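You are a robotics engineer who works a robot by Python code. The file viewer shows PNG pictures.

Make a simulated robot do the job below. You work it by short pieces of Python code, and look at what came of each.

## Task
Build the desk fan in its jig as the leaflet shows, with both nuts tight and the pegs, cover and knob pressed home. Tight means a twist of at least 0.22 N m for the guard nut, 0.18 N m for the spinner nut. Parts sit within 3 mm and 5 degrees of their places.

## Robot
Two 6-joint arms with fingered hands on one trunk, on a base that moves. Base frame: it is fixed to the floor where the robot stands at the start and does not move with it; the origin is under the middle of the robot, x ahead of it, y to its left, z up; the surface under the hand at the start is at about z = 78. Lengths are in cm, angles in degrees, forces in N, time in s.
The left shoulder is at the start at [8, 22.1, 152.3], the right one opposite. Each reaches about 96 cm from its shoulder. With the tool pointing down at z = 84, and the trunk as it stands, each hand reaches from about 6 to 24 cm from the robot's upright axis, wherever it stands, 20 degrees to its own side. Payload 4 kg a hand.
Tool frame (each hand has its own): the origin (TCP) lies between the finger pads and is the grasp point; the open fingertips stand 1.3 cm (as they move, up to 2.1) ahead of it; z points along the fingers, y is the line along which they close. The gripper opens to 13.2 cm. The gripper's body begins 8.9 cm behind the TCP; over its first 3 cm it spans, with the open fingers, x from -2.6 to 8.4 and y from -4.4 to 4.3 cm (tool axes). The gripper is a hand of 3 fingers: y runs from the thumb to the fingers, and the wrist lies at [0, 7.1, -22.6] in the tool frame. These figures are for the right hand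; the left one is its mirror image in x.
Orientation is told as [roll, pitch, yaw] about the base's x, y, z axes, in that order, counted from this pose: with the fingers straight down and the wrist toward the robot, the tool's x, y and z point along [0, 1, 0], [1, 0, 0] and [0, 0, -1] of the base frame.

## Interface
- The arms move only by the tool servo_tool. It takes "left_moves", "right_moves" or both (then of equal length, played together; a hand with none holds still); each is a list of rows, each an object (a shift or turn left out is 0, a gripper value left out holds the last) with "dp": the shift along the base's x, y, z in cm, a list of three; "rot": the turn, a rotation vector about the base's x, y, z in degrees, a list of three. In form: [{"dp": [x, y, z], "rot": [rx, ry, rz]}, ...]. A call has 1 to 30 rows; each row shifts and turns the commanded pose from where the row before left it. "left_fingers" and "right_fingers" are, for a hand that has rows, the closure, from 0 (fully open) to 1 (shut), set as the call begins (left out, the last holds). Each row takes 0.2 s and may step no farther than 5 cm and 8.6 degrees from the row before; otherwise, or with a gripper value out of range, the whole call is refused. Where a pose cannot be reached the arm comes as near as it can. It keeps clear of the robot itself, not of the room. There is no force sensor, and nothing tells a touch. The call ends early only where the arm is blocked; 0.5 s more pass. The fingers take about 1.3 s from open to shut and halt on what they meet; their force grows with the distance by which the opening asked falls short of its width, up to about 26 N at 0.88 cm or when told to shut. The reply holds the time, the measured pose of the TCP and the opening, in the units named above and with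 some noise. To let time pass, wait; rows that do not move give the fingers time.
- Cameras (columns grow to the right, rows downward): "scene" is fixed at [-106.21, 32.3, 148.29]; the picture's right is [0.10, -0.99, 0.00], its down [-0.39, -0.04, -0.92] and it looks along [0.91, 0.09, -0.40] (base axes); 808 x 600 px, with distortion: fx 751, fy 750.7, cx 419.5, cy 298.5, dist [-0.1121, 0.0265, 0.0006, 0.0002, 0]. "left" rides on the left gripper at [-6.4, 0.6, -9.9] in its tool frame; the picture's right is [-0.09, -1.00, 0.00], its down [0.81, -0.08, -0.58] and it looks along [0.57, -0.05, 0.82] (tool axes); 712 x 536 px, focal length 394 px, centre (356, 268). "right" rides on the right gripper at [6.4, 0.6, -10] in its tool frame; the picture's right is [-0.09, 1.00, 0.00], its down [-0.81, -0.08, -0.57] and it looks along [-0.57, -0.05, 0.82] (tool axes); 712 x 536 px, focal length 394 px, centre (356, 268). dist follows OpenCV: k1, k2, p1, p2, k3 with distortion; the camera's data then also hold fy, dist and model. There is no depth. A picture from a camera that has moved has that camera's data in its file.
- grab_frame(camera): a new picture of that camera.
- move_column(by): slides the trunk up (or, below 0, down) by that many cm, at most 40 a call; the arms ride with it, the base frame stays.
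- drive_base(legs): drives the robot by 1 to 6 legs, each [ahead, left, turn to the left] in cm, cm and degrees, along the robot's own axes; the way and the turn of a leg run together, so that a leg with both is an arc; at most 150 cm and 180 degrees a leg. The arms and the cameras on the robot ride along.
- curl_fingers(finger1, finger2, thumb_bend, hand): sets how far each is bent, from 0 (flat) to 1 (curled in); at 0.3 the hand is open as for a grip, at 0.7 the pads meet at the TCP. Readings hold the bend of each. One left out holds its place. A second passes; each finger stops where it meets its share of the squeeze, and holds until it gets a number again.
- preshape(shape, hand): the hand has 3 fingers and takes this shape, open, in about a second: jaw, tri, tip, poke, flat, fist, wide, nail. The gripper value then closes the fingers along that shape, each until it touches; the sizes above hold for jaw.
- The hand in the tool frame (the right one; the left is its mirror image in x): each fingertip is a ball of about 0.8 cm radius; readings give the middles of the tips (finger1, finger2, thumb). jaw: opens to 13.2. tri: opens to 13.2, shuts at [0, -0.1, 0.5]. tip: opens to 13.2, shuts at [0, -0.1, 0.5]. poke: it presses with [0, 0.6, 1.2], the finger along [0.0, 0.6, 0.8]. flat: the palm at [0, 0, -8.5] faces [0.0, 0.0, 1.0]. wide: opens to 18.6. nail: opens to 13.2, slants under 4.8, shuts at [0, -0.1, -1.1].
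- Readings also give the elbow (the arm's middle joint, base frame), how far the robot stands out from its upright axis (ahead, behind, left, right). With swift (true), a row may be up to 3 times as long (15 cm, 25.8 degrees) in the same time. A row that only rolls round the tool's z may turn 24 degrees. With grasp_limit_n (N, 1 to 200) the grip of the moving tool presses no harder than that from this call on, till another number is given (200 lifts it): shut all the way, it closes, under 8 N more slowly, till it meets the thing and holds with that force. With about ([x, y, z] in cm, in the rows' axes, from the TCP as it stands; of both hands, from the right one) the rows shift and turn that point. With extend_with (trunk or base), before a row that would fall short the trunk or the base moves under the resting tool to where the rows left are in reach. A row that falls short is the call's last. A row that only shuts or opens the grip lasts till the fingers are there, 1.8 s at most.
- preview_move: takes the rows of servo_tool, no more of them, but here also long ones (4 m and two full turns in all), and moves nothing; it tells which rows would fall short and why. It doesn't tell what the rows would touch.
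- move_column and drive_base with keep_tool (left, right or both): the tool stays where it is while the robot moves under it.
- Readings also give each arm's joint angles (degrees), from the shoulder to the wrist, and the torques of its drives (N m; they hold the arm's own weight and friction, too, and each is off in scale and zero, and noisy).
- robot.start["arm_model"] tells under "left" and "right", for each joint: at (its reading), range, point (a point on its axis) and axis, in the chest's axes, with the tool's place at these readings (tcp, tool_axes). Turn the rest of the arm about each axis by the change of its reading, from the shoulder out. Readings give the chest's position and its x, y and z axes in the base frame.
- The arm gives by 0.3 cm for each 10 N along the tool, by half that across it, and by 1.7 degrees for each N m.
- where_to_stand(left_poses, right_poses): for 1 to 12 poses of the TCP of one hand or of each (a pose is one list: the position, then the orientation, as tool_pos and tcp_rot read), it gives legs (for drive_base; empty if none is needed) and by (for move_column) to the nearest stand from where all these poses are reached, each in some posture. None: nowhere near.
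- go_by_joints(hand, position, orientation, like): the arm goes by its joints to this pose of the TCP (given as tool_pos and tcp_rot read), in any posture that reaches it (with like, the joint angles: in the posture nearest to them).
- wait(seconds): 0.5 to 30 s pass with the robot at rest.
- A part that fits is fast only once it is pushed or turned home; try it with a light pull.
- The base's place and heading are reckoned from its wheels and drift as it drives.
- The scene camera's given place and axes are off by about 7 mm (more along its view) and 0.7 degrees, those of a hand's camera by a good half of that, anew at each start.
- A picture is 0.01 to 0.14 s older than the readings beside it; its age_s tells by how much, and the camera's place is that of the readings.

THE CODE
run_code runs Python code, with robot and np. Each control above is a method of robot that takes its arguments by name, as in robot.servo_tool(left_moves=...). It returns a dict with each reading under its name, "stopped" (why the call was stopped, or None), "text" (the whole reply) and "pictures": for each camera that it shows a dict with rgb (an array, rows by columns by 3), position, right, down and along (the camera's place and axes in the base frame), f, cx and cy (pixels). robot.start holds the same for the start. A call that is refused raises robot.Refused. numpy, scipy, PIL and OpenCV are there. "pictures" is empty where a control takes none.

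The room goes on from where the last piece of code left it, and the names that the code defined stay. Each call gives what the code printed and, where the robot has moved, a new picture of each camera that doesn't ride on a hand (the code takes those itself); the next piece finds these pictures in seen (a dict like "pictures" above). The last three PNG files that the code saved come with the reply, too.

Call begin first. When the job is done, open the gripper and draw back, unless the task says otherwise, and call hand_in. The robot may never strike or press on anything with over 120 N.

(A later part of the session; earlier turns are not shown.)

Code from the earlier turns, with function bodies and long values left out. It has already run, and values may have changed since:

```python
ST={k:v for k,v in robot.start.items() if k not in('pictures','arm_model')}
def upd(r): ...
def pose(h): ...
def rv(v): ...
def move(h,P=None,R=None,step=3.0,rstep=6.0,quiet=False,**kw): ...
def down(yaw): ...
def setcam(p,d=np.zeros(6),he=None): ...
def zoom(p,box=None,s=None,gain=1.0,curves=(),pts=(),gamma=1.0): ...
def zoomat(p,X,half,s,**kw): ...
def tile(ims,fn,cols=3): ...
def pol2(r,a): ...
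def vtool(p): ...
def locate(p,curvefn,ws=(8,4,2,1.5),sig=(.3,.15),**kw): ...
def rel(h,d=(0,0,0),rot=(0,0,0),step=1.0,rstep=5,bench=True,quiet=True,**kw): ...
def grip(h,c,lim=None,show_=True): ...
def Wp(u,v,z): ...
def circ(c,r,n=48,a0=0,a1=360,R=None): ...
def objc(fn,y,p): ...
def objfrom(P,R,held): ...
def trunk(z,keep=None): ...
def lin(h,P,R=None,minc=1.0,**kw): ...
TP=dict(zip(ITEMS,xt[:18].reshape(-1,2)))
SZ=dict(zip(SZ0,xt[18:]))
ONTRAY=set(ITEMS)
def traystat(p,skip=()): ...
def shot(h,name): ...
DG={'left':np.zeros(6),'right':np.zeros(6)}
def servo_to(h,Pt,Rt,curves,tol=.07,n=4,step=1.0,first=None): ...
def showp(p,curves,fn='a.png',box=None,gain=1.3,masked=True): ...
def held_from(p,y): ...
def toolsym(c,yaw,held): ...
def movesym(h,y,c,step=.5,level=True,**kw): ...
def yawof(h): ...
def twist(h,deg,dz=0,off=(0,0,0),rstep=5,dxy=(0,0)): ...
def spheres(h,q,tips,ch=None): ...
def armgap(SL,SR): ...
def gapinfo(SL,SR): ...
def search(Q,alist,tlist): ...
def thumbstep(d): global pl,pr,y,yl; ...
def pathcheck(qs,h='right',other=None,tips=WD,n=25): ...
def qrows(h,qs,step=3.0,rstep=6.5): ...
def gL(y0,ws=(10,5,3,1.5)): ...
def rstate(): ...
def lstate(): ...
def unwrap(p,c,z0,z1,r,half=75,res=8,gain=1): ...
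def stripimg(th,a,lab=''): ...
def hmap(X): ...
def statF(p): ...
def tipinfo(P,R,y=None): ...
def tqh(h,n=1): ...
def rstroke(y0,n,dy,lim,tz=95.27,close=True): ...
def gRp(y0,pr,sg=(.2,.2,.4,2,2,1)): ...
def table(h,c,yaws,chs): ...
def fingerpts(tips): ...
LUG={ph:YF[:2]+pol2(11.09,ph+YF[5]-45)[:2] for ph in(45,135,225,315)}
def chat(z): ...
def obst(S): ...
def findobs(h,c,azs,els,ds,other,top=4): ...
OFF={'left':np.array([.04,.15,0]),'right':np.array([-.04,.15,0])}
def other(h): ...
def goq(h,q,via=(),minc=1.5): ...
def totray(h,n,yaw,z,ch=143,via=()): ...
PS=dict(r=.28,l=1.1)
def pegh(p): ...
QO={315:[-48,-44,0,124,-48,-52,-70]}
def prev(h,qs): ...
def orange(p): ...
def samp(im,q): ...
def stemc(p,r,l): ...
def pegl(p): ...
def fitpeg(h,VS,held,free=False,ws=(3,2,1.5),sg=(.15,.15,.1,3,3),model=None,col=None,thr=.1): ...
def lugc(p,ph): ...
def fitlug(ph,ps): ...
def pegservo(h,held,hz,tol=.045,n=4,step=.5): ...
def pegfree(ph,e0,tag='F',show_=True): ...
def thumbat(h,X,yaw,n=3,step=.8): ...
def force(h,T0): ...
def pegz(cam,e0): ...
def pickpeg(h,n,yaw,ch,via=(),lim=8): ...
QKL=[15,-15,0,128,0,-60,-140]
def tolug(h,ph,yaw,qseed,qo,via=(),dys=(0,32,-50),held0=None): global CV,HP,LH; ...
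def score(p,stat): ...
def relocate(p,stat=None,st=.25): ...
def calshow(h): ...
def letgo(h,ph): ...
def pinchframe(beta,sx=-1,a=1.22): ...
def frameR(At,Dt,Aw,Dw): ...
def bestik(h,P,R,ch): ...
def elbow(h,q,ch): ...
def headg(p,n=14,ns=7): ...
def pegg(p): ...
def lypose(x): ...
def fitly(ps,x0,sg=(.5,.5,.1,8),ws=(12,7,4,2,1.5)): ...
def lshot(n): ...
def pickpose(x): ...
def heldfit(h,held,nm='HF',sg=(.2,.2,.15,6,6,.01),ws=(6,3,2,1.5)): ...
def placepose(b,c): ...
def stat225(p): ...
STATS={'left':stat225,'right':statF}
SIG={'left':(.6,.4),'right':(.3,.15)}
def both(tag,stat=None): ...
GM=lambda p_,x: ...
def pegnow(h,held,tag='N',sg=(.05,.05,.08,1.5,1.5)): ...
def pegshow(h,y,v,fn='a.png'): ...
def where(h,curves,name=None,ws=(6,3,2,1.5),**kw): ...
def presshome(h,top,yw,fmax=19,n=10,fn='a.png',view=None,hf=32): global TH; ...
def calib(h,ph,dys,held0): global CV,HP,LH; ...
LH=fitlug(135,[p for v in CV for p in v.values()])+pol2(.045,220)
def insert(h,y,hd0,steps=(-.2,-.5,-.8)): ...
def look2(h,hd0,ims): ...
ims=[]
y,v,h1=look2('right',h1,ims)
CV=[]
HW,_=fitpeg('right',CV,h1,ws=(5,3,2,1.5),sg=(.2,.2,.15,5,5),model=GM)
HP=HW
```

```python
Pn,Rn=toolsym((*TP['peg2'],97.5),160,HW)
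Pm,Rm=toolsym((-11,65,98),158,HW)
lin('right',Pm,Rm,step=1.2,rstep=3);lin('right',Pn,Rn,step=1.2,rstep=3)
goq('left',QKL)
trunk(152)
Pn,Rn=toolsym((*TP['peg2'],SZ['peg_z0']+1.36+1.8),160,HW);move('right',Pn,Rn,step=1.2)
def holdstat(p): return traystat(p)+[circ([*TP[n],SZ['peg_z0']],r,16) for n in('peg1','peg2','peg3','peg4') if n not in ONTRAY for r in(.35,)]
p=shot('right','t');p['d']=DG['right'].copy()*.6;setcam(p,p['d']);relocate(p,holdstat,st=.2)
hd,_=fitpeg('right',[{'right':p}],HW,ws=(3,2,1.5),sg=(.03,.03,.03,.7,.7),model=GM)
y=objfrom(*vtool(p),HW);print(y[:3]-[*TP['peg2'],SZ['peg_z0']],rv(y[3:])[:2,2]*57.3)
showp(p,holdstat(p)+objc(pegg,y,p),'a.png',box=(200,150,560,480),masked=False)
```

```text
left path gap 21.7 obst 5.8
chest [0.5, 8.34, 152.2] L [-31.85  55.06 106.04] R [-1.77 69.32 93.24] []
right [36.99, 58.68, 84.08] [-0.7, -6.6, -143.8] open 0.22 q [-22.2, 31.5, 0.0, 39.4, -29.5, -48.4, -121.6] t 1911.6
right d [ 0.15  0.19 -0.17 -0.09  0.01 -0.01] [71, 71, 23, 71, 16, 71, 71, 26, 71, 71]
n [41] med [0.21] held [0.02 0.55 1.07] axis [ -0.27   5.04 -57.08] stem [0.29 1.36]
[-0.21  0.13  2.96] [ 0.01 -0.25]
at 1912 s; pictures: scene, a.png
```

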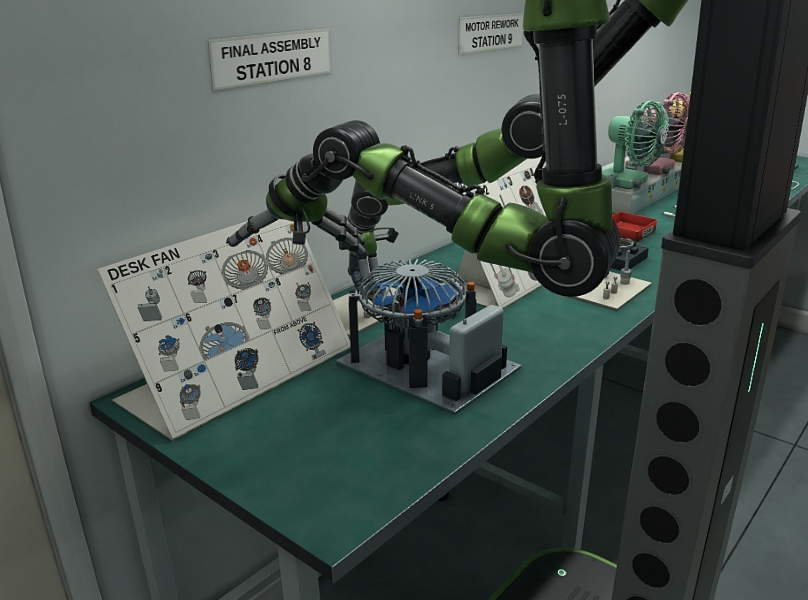

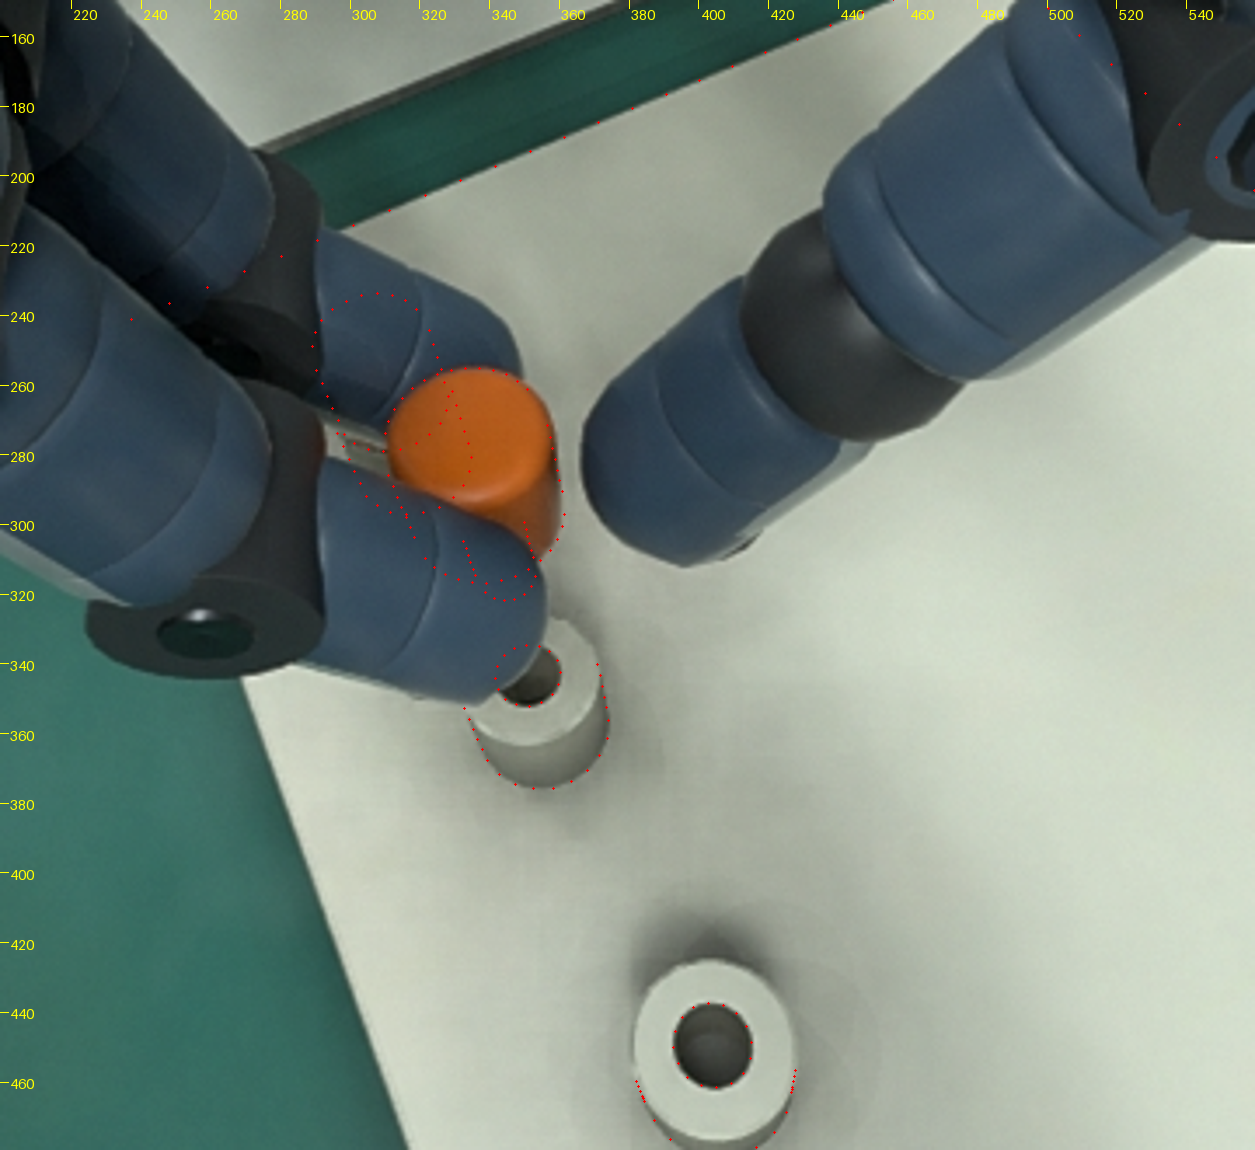

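```python
HC=np.r_[TP['peg2'],SZ['peg_z0']];HW=hd
def traylook(h,hd0,ims,sg=(.04,.04,.04,1,1)):
    P,R,p=where(h,holdstat,ws=(4,2.5,1.5))
    h1,_=fitpeg(h,[{h:p}],hd0,ws=(4,2.5,1.5),sg=sg,model=GM)
    y=objfrom(P,R,h1);a=rv(y[3:])[:,2];e=y[:3]-a*PS['l']-HC;print('   tip',e,'lean',a[:2]*57.3,'score %.0f'%score(p,holdstat),ST[h+'_fingertips'])
    ims.append(zoom(p,(280,220,420,380),3.2,gain=1.5,curves=[np.concatenate(objc(pegg,y,p))]));return y,e,h1
ims=[];y=objfrom(*vtool(p),HW)
for i in range(4):
    movesym('right',y,HC+[0,0,1.36+.3],step=.3,rstep=2)
    y,e,h1=traylook('right',HW,ims)
    if np.hypot(*e[:2])<.06 and abs(e[2]-.3)<.15: break
ims=ims[-1:]
for tz in(-.2,-.55,-.95):
    rel('right',(-e[0]*.7,-e[1]*.7,tz-e[2]),step=.1)
    y,e,h1=traylook('right',HW,ims,sg=(.08,.08,.08,2,2))
    if np.abs(h1[0]-HW[0]).max()>.12 or h1[1][:,2]@HW[1][:,2]<np.cos(np.radians(4)): print('STOP');break
tile(ims,'a.png',4)
```

```text
n [42] med [0.17] held [0.02 0.57 1.06] axis [  0.32   3.25 -57.21] stem [0.29 1.36]
   tip [ 0.09 -0.02  0.32] lean [1.19 1.77] score 64 [[1.15, 0.9, 0.65], [-1.21, 0.97, 0.53], [0.12, -1.06, 0.31]]
n [41] med [0.15] held [0.01 0.57 1.07] axis [  0.9    2.93 -57.22] stem [0.29 1.36]
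   tip [-0.01  0.09  0.34] lean [ 0.6  -0.41] score 66 [[1.15, 0.9, 0.65], [-1.21, 0.97, 0.53], [0.12, -1.06, 0.31]]
n [41] med [0.19] held [0.   0.57 1.08] axis [  0.98   3.01 -57.21] stem [0.29 1.36]
   tip [ 0.02 -0.05  0.3 ] lean [0.02 0.26] score 66 [[1.15, 0.9, 0.65], [-1.21, 0.97, 0.53], [0.12, -1.06, 0.31]]
n [40] med [0.13] held [-0.    0.59  1.04] axis [  2.64   1.33 -57.22] stem [0.29 1.36]
   tip [-0.17  0.02 -0.26] lean [2.26 1.16] score 65 [[1.15, 0.9, 0.65], [-1.21, 0.97, 0.53], [0.12, -1.06, 0.31]]
STOP
at 1919 s; pictures: scene, a.png
```

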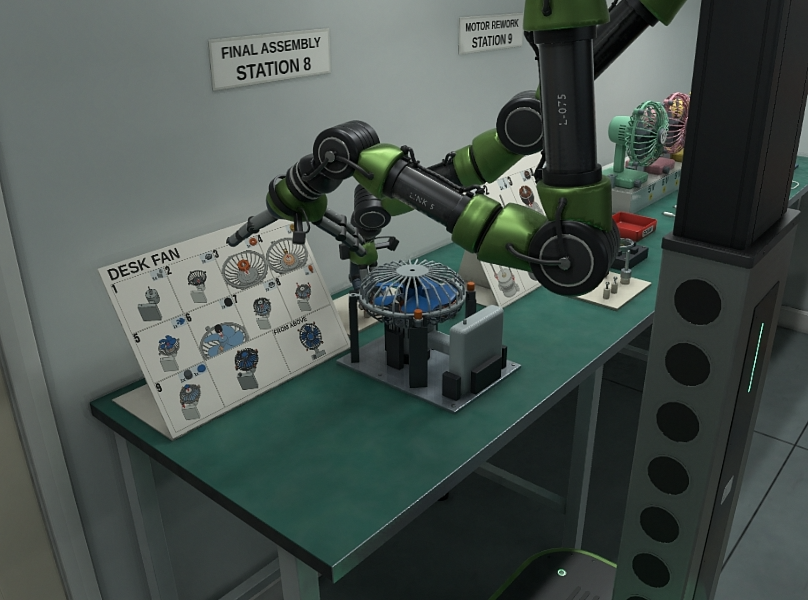

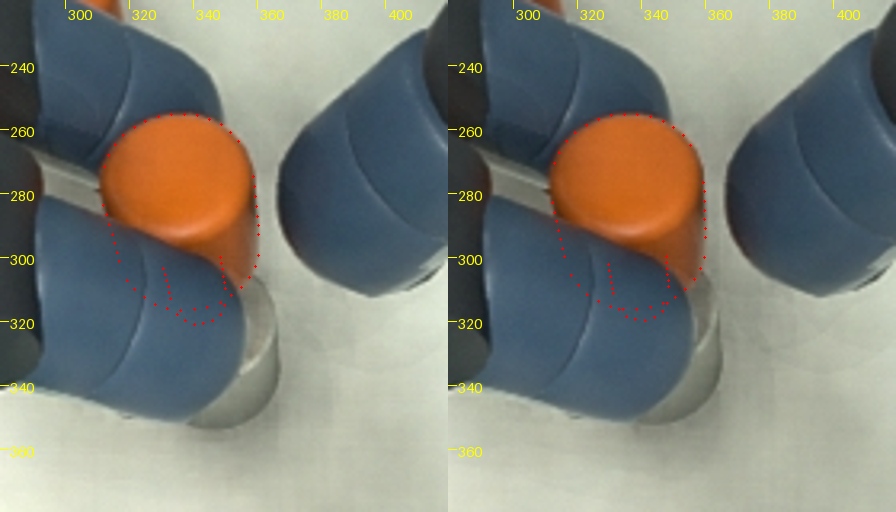

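```python
ims=[]
for dz,du in((-.3,.05),(-.35,0)):
    rel('right',(du,0,dz),step=.1)
    y,e,h2=traylook('right',h1,ims,sg=(.06,.06,.08,1.5,1.5))
    if abs(h2[0][2]-h1[0][2])>.12: print('STOP');break
tile(ims,'a.png',4)
```

```text
n [40] med [0.14] held [0.01 0.61 1.02] axis [  3.84  -0.58 -57.17] stem [0.29 1.36]
   tip [-0.17 -0.01 -0.45] lean [4.05 2.54] score 64 [[1.15, 0.9, 0.65], [-1.21, 0.97, 0.53], [0.12, -1.06, 0.31]]
n [40] med [0.13] held [0.01 0.62 1.01] axis [  3.64  -1.14 -57.17] stem [0.29 1.36]
   tip [-0.13 -0.02 -0.81] lean [4.07 3.12] score 65 [[1.15, 0.9, 0.65], [-1.21, 0.97, 0.53], [0.12, -1.06, 0.31]]
at 1922 s; pictures: scene, a.png
```

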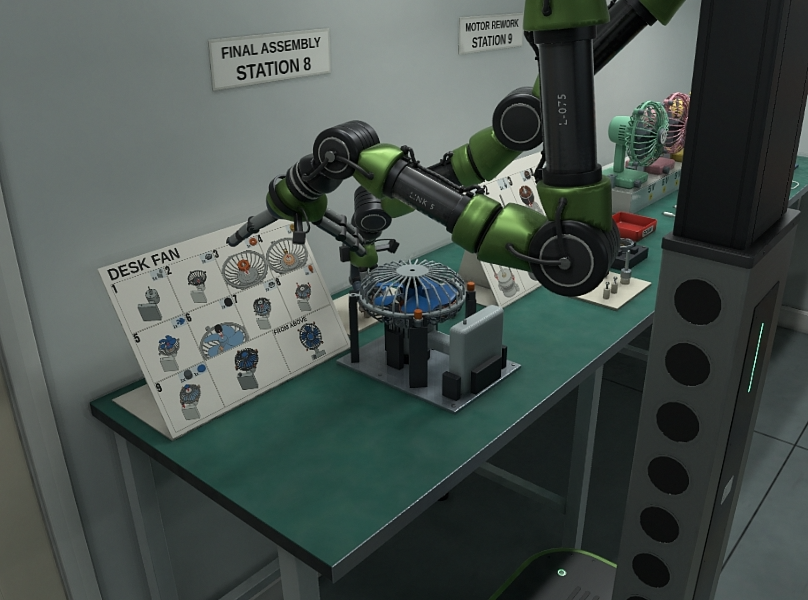

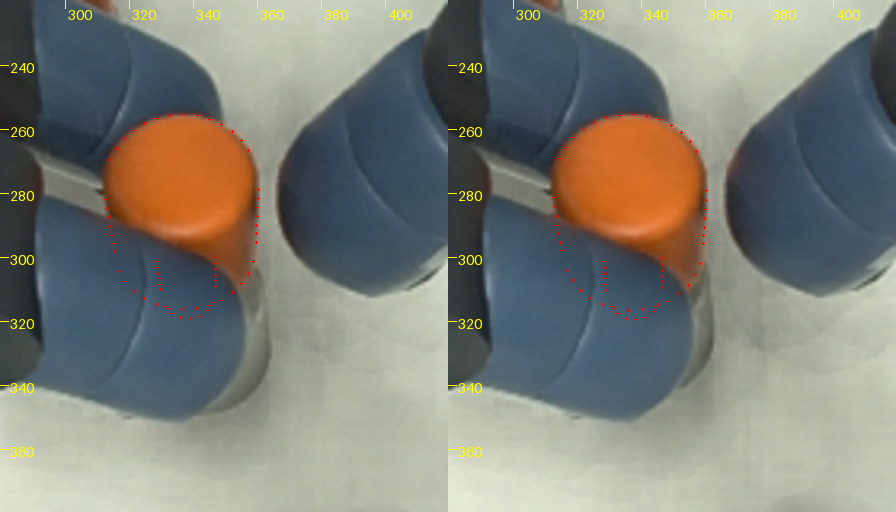

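```python
rel('right',(0,0,-.15),step=.08)
grip('right',1-1.3/13.2,5);pa=shot('right','t')
grip('right',1-3/13.2,5)
rel('right',(0,0,1.5),step=.5);ONTRAY.add('peg2')
P,R,p=where('right',holdstat)
tile([zoom(pa,(250,200,450,400),3,gain=1.5),zoom(p,(250,200,450,400),3,gain=1.5,curves=[np.concatenate(holdstat(p))])],'a.png',2)
```

```text
grip 0.9015151515151515 open 1.27 [0.66, 0.65, 0.66] [[1.18, 1.44, 0.62], [-1.21, 1.58, 0.48], [-0.03, -1.45, 0.37]]
grip 0.7727272727272727 open 2.81 [0.61, 0.61, 0.61] [[1.17, 2.35, 0.55], [-1.2, 2.27, 0.56], [0.02, -2.35, 0.47]]
at 1926 s; pictures: scene, a.png
```

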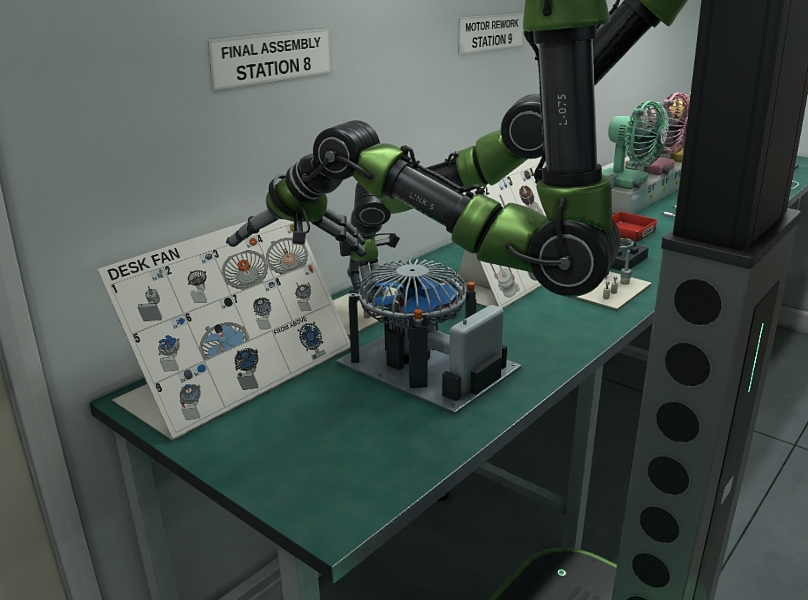

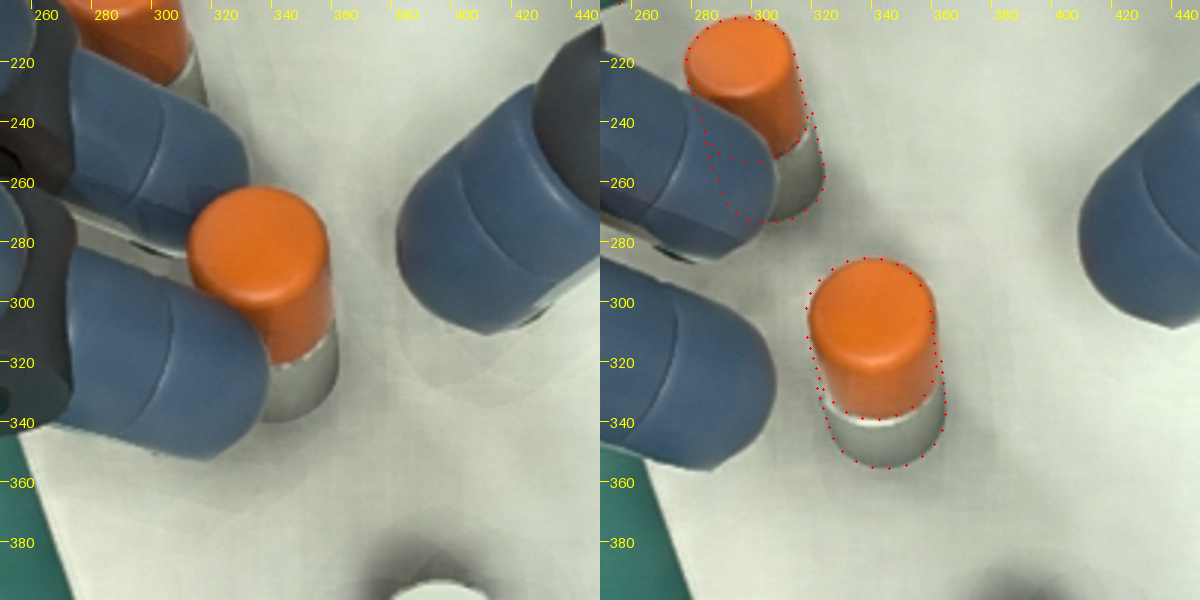

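```python
def pinchpick(h,n,yaw,sx,lim=8,op=.3):
    R=down(yaw);off=np.array([sx*.6+OFF[h][0],.06,0]);OFFP[h]=off
    P,R_,p=servo_to(h,Wp(*TP[n],83.2)-R@off,R,holdstat,tol=.12,n=3,step=.5)
    P,R_,p=servo_to(h,Wp(*TP[n],81.42)-R@off,R,holdstat,tol=.065,n=5,step=.5,first=(P,R_,p))
    grip(h,1-1.6/13.2,lim);pa=shot(h,'pk0')
    grip(h,1-op/13.2,lim);upd(robot.wait(seconds=1));ONTRAY.discard(n)
    P,R_,p=where(h,lambda p:traystat(p,skip=(n,)),name='pk')
    hd=held_from(p,np.r_[TP[n],SZ['peg_z0'],0,0,0]);print('held',hd[0])
    hd,_=fitpeg(h,[{h:p}],hd,ws=(4,2.5,1.5),sg=(.08,.08,.03,2,2),model=GM);print(ST[h+'_fingertips'])
    tile([zoom(q_,(280,230,430,400),4,gain=1.6,curves=c) for q_,c in((pa,[]),(p,[np.concatenate(objc(pegg,objfrom(P,R_,hd),p))]))],'a.png',2)
    return hd
OFFP={}
rel('right',(0,0,.5),step=.5)
HP0=pinchpick('right','peg2',160,+1)
```

```text
err [0.73 0.43 0.2 ] [-3.4   0.14  0.03]
 err [ 0.01 -0.07  0.01] [0.28 0.16 0.05]
 err [ 0.01 -0.07  1.79] [0.28 0.16 0.05]
 err [-0.08  0.02 -0.02] [-0.12 -0.19 -0.38]
 err [-0.03 -0.   -0.02] [0.21 0.11 0.11]
grip 0.8787878787878788 open 1.52 [0.65, 0.65, 0.65] [[1.2, 1.59, 0.6], [-1.26, 1.59, 0.6], [-0.02, -1.71, 0.4]]
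grip 0.9772727272727273 open 0.82 [0.67, 0.72, 0.67] [[1.18, 1.36, 0.61], [-1.16, 0.54, 0.27], [-0.04, -1.12, 0.25]]
held [0.58 0.04 1.31]
n [52] med [0.26] held [0.53 0.09 1.29] axis [ -1.8   -1.33 -57.26] stem [0.29 1.36]
[[1.18, 1.36, 0.61], [-1.16, 0.54, 0.27], [-0.04, -1.12, 0.25]]
at 1936 s; pictures: scene, a.png
```

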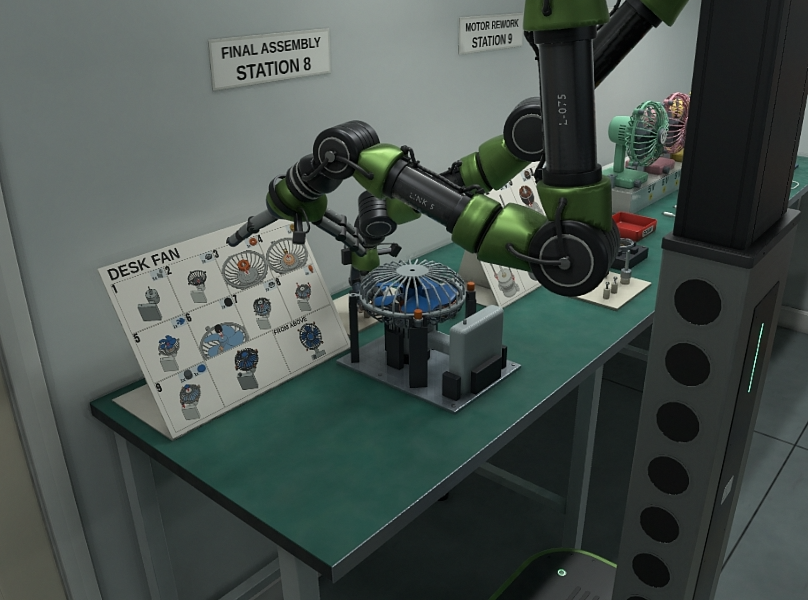

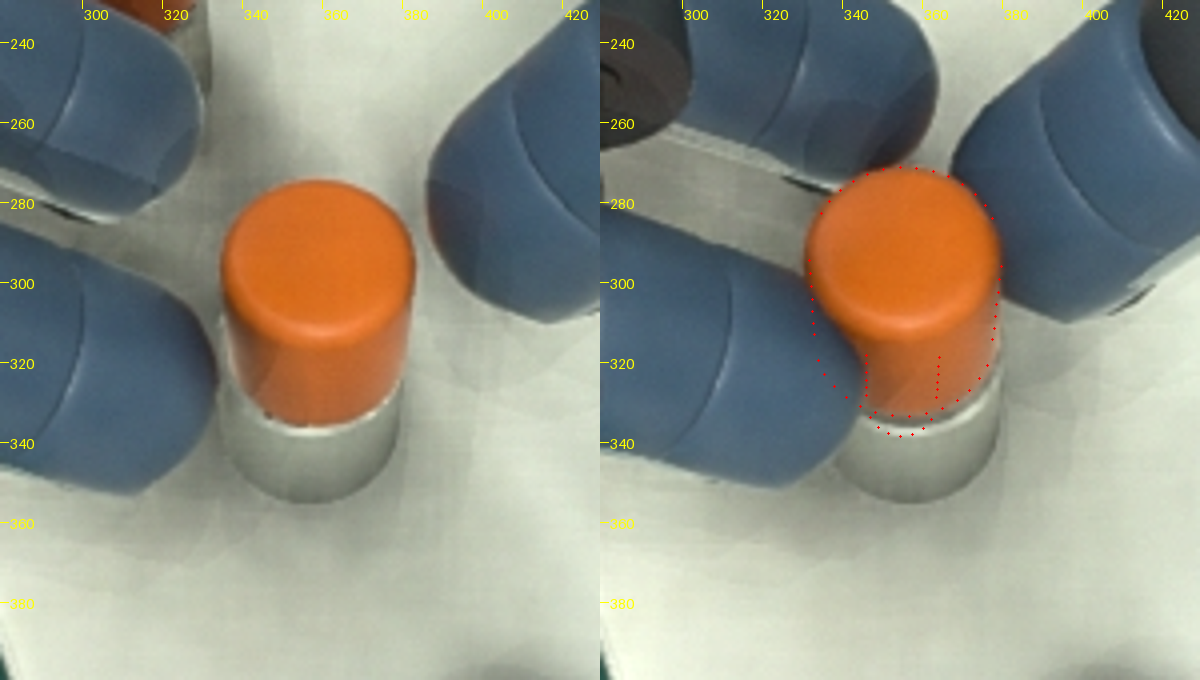

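```python
upd(robot.curl_fingers(finger1=.695,thumb_bend=.69,hand='right'));print(ST['right_fingertips'],ST['right_bend'])
upd(robot.wait(seconds=1));print(ST['right_fingertips'],ST['right_bend'])
P,R_,p=where('right',lambda p:traystat(p,skip=('peg2',)),name='pk')
hd,_=fitpeg('right',[{'right':p}],HP0,ws=(4,2.5,1.5),sg=(.08,.08,.03,2,2),model=GM)
rel('right',(0,0,1.0),step=.25);p2=shot('right','pkb');print(ST['right_fingertips'])
tile([zoom(q_,(280,230,430,400),4,gain=1.6) for q_ in(p,p2)],'a.png',2)
```

```text
[[1.25, 1.31, 0.71], [-1.16, 0.54, 0.27], [-0.07, -1.09, 0.51]] [0.66, 0.72, 0.7]
[[1.25, 1.31, 0.71], [-1.16, 0.54, 0.27], [-0.07, -1.09, 0.51]] [0.66, 0.72, 0.7]
n [49] med [0.24] held [0.63 0.11 1.3 ] axis [ -0.96   0.94 -57.28] stem [0.29 1.36]
[[1.25, 1.31, 0.71], [-1.16, 0.54, 0.27], [-0.07, -1.09, 0.51]]
at 1940 s; pictures: scene, a.png
```

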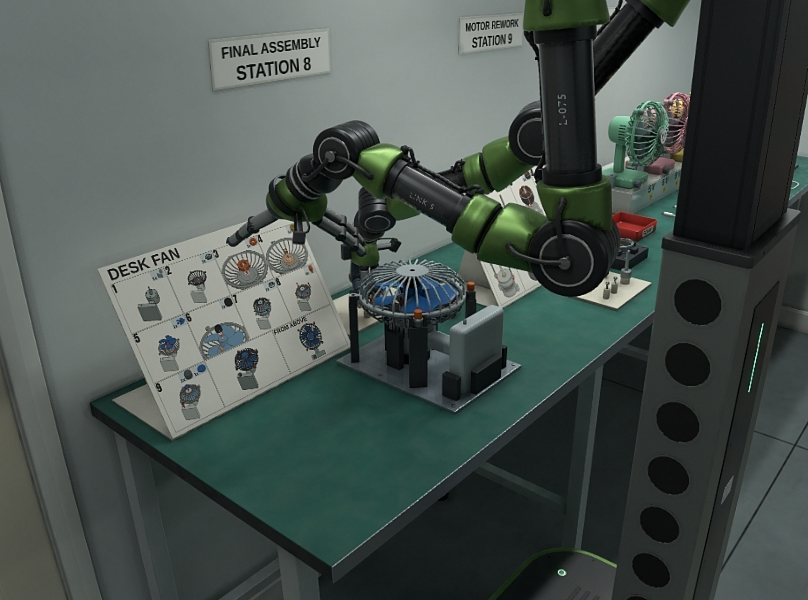

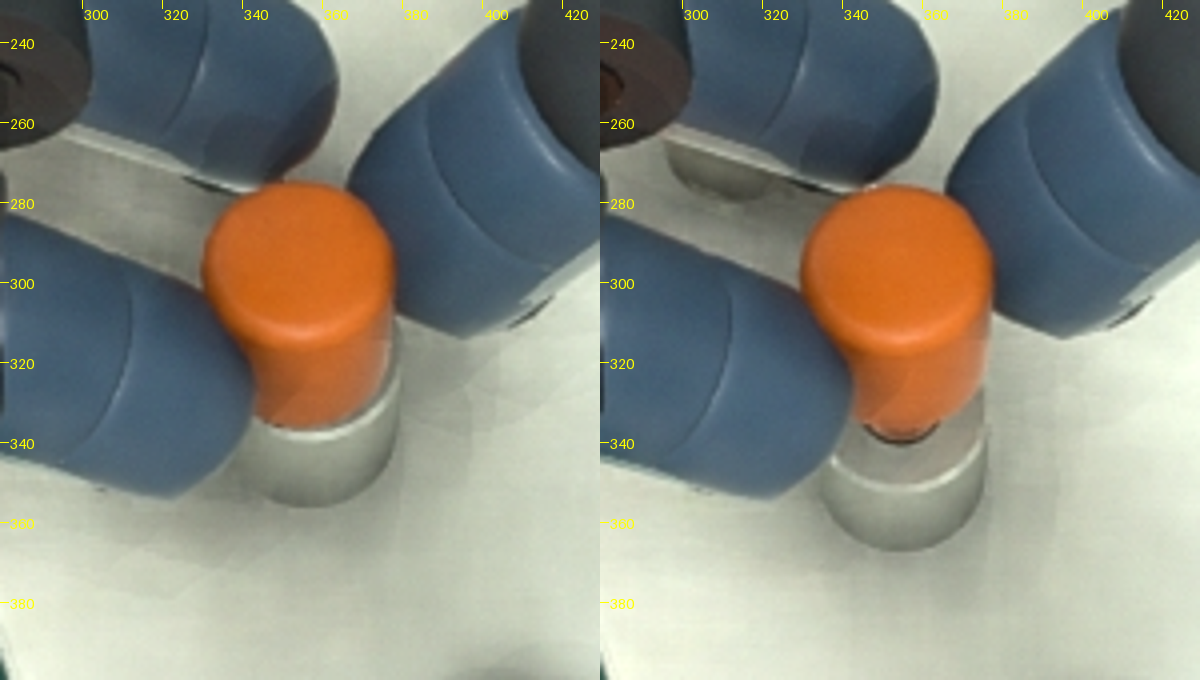

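```python
upd(robot.servo_tool(right_moves=[{}],grasp_limit_n=14));print(ST['right_fingertips'],ST['right_bend'])
upd(robot.curl_fingers(finger1=.70,thumb_bend=.695,hand='right'));print(ST['right_fingertips'],ST['right_bend'])
pa=shot('right','pka');upd(robot.wait(seconds=3));pb=shot('right','pkb');print(ST['right_fingertips'],ST['right_bend'])
tile([zoom(q_,(280,230,430,400),3.5,gain=1.6) for q_ in(p2,pa,pb)],'a.png',3)
```

```text
[[1.15, 1.07, 0.63], [-1.16, 0.54, 0.27], [-0.06, -1.24, 0.35]] [0.68, 0.72, 0.67]
[[1.19, 1.18, 0.73], [-1.16, 0.54, 0.27], [-0.02, -1.16, 0.35]] [0.67, 0.72, 0.69]
[[1.19, 1.18, 0.73], [-1.16, 0.54, 0.27], [-0.02, -1.16, 0.35]] [0.67, 0.72, 0.69]
at 1946 s; pictures: scene, a.png
```

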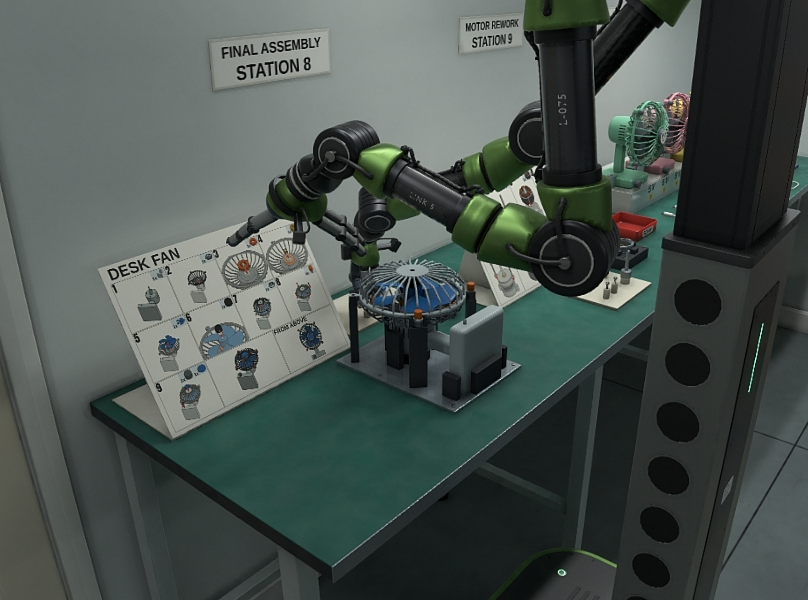

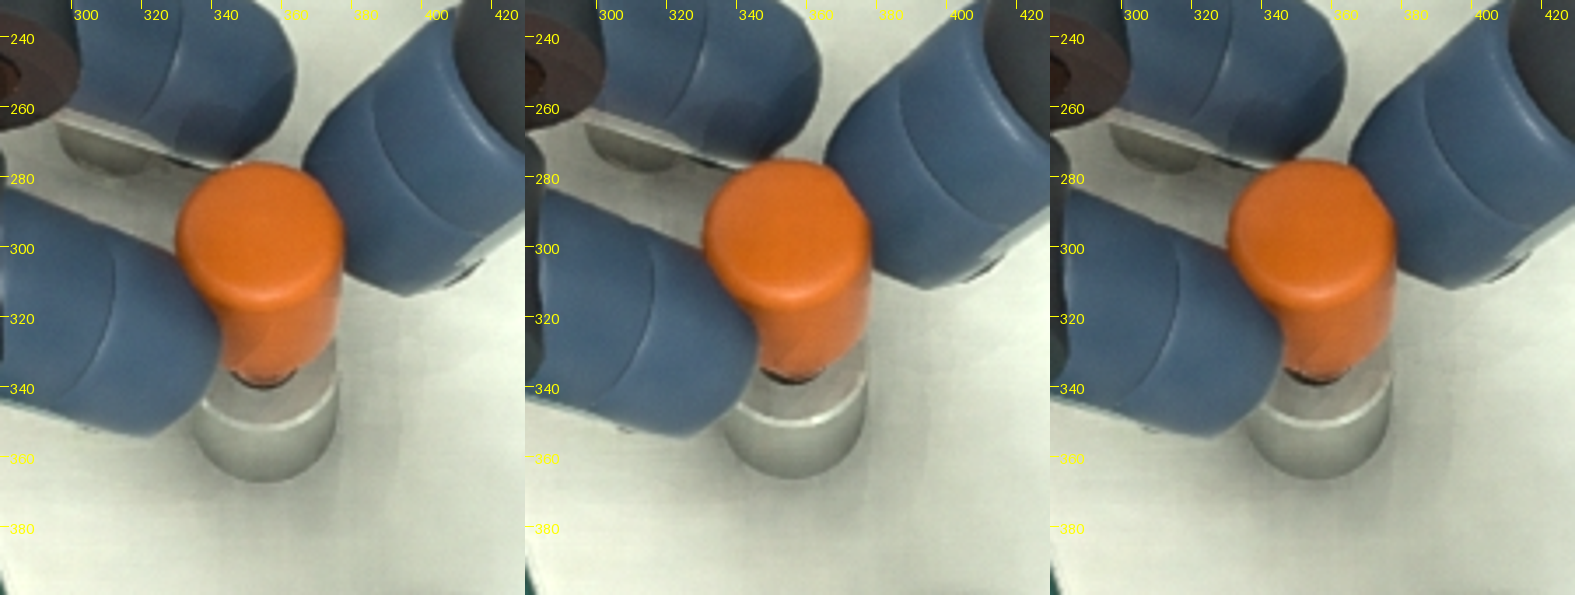

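```python
rel('right',(0,0,1),step=.25);rel('right',(0,0,2),step=.7)
pa=shot('right','pka');print(ST['right_fingertips']);zoom(pa,(280,230,430,400),4,gain=1.6).save('c.png')
rel('right',(0,0,96.5-pose('right')[0][2]),step=2)
trunk(157.6)
OFF0=dict(OFF);OFF['right']=np.array([.6,.08,0])
R_=down(140);lin('right',Wp(-11,65,100.5)-R_@OFF['right'],R_,step=1.5,rstep=4)
R_=down(122);lin('right',Wp(*LUG[135],98.3)-R_@OFF['right'],R_,step=1.5,rstep=4)
if prev('left',[ST['left_joint angles'],QO[135]]): goq('left',QO[135],via=[[12,-26,0,124,-5,-48,-133]])
DG['left']=np.array([-.26,.25,.1,-.05,.1,-.06]);DG['right']=np.array([-.25,.27,-.06,0,0,0])
def both(tag,stat=None,re=True):
    vs={}
    for cam in('left','right'):
        st_=stat or STATS[cam]
        p=shot(cam,tag+cam);p['d']=DG[cam].copy();setcam(p,p['d']);locate(p,st_,ws=(5,3,2,1.5),sig=SIG[cam],verbose=False)
        s=score(p,st_)
        if re and s<.8*LASTS.get(cam,0):
            p['d']=DG[cam].copy();setcam(p,p['d']);relocate(p,st_,st=.15);s=score(p,st_)
        LASTS[cam]=s;DG[cam]=p['d'].copy();vs[cam]=p
    return vs
LASTS={'left':370,'right':110}
calib('right',135,(0,36,-52),hd)
tile([zoomat(v['right'],Wp(*LH),26,9,gain=1.3,gamma=.7,curves=[np.concatenate(objc(lambda p_:lugc(p_,135),np.r_[LH,0,0,0],v['right']))]) for v in CV],'b.png',3)
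```

```text
[[1.22, 1.37, 0.75], [-1.16, 0.54, 0.27], [-0.04, -1.04, 0.43]]
chest [0.44, 8.39, 157.48] L [-31.95  55.07 111.25] R [ -2.87  68.91 101.72] []
3 every row is in reach
left path gap 1.9 obst 5.9
left d [-0.28  0.31  0.17 -0.04  0.32 -0.13] [391, 390, 389, 390, 226, 389, 204, 391, 218, 208]
right d [-0.04  0.24  0.05 -0.11  0.01 -0.08] [35, 105, 28, 27, 104, 105, 34, 49, 27, 105]
[[376, 103], [378, 111], [381, 108]]
n [16, 51, 42, 53, 22, 52] med [0.34 0.35 0.26 0.21 0.29 0.25] held [0.51 0.06 1.32] axis [  4.74   5.01 -56.88] stem [0.29 1.36]
n [44, 44, 44, 44, 44, 44] med [0.26 0.17 0.19 0.12 0.19 0.25]
lug [-17.64  57.39  92.26] [-0.  0. -0.]
at 1967 s; pictures: scene, c.png, a.png, b.png
```

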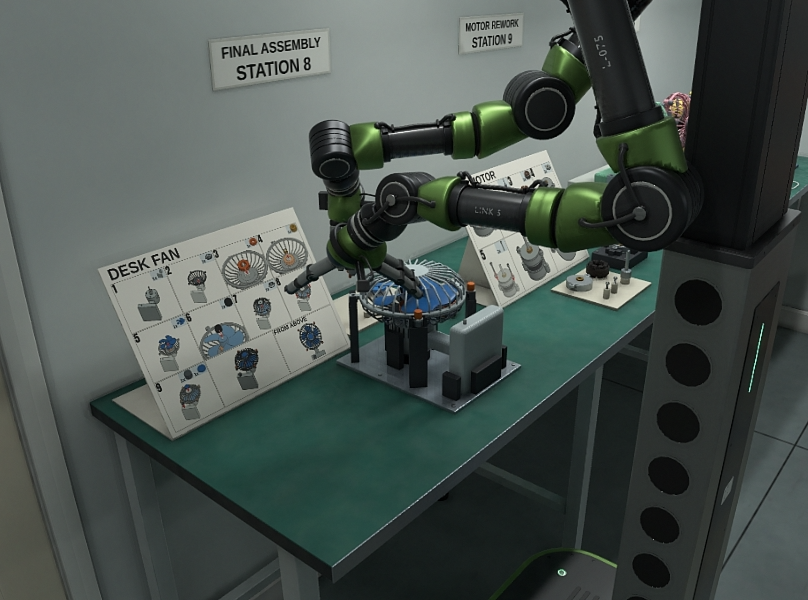

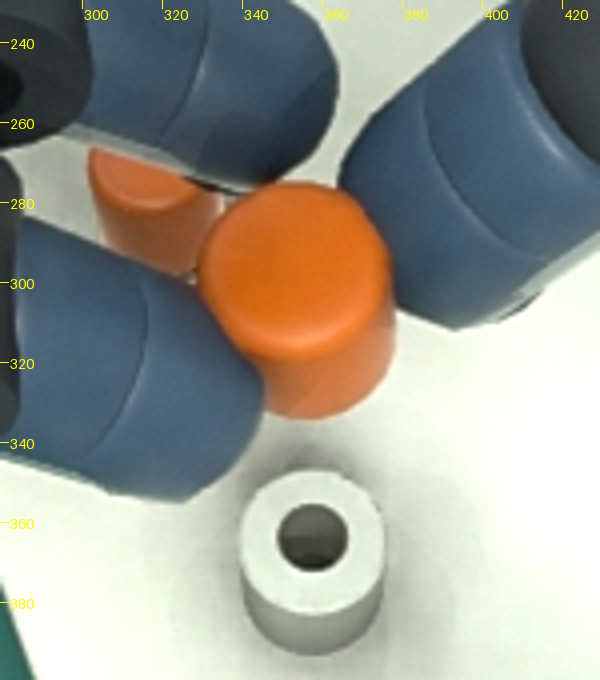

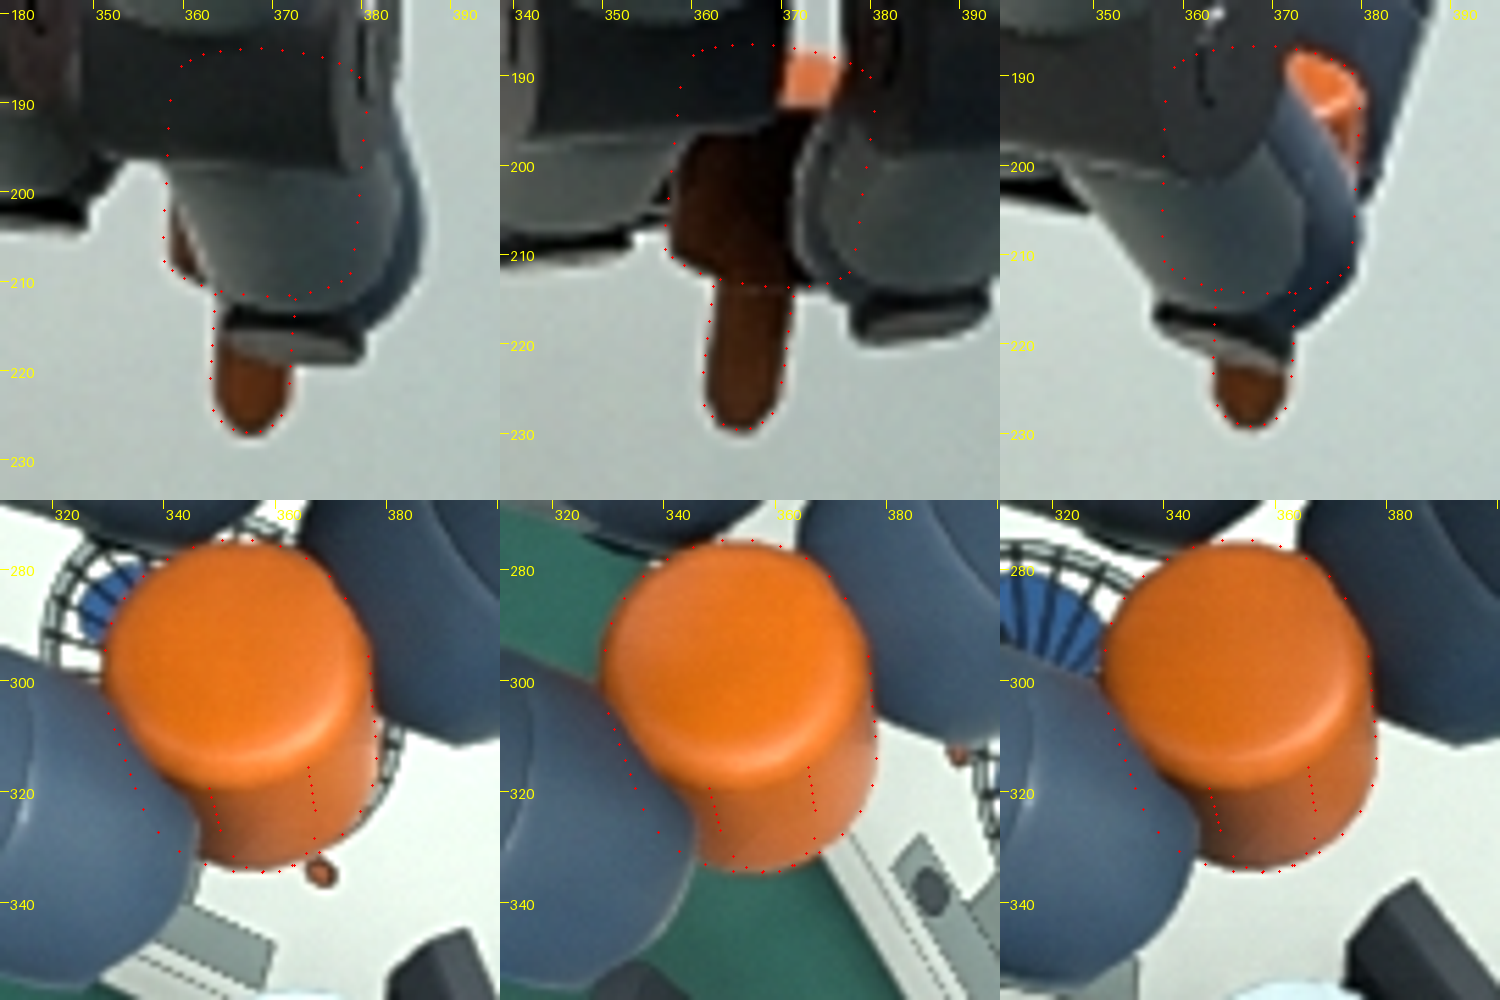

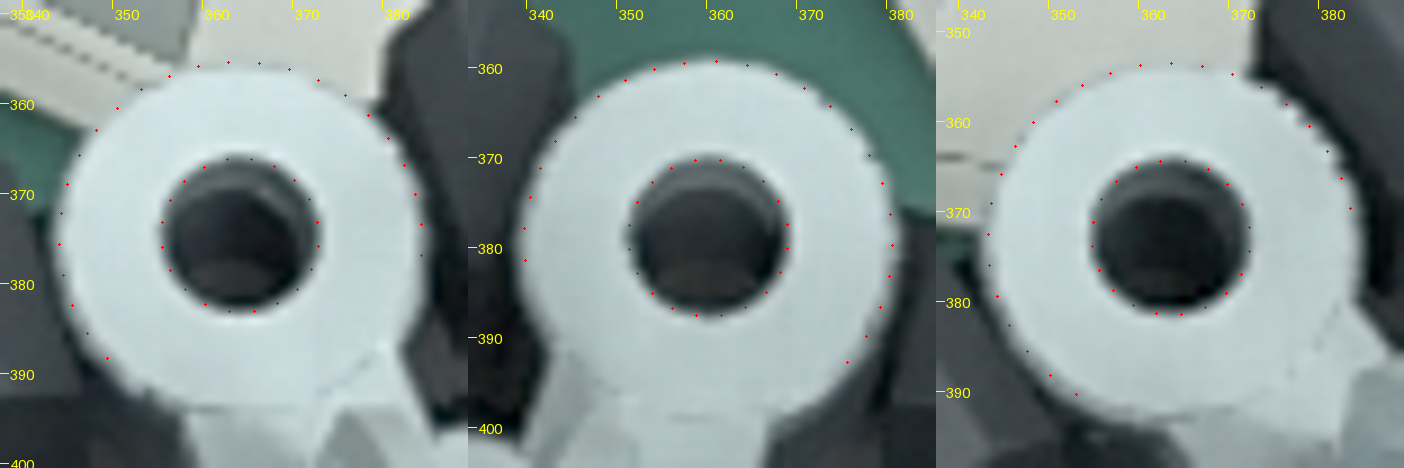

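```python
LH=LH+pol2(.035,205);DG['right']=CV[0]['right']['d'].copy();LASTS['right']=100
y,v,hd=pegservo('right',HP,1.3,n=2,step=.6)
y,v,hd=pegservo('right',HP,.3,n=4,step=.4)
pegshow('right',y,v)
```

```text
n [16, 49] med [0.16 0.19] held [0.52 0.05 1.3 ] axis [  4.9    6.12 -56.76] stem [0.29 1.36]
  tip off [-0.24  0.38  3.45] lean [-2.62 -7.24] e 4.79 TCP [-18.1   57.87  98.39] [[1.22, 1.37, 0.75], [-1.16, 0.54, 0.27], [-0.04, -1.04, 0.43]] scores [379, 105]
n [19, 50] med [0.35 0.11] held [0.51 0.06 1.3 ] axis [  5.07   5.77 -56.78] stem [0.29 1.36]
  tip off [-0.08 -0.06  1.33] lean [ 0.36 -0.09] e 2.69 TCP [-17.64  57.88  96.18] [[1.22, 1.37, 0.75], [-1.16, 0.54, 0.27], [-0.04, -1.04, 0.43]] scores [382, 96]
n [19, 50] med [0.26 0.14] held [0.52 0.06 1.29] axis [  5.21   5.8  -56.77] stem [0.29 1.36]
  tip off [-0.07 -0.06  1.33] lean [ 0.37 -0.2 ] e 2.69 TCP [-17.64  57.88  96.17] [[1.22, 1.37, 0.75], [-1.16, 0.54, 0.27], [-0.04, -1.04, 0.43]] scores [378, 94]
n [16, 50] med [0.21 0.13] held [0.52 0.06 1.29] axis [  5.12   5.82 -56.77] stem [0.29 1.36]
  tip off [-0.08  0.08  0.23] lean [ 0.35 -0.15] e 1.59 TCP [-17.65  58.08  95.15] [[1.22, 1.37, 0.75], [-1.16, 0.54, 0.27], [-0.04, -1.04, 0.43]] scores [373, 89]
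n [13, 50] med [0.17 0.14] held [0.51 0.06 1.31] axis [  4.71   5.53 -56.84] stem [0.29 1.36]
  tip off [ 0.07 -0.09  0.32] lean [-0.5  0.6] e 1.68 TCP [-17.52  57.89  95.19] [[1.22, 1.37, 0.75], [-1.16, 0.54, 0.27], [-0.04, -1.04, 0.43]] scores [372, 86]
right d [-0.31  0.25 -0.01 -0.13 -0.12 -0.09] [40, 27, 88, 33, 40, 25, 26, 88, 21, 32]
n [16, 50] med [0.27 0.12] held [0.51 0.06 1.3 ] axis [  5.17   5.87 -56.76] stem [0.29 1.36]
  tip off [-0.03  0.03  0.28] lean [-0.09 -0.58] e 1.64 TCP [-17.61  58.    95.24] [[1.22, 1.37, 0.75], [-1.16, 0.54, 0.27], [-0.04, -1.04, 0.43]] scores [368, 88]
at 1977 s; pictures: scene, a.png
```

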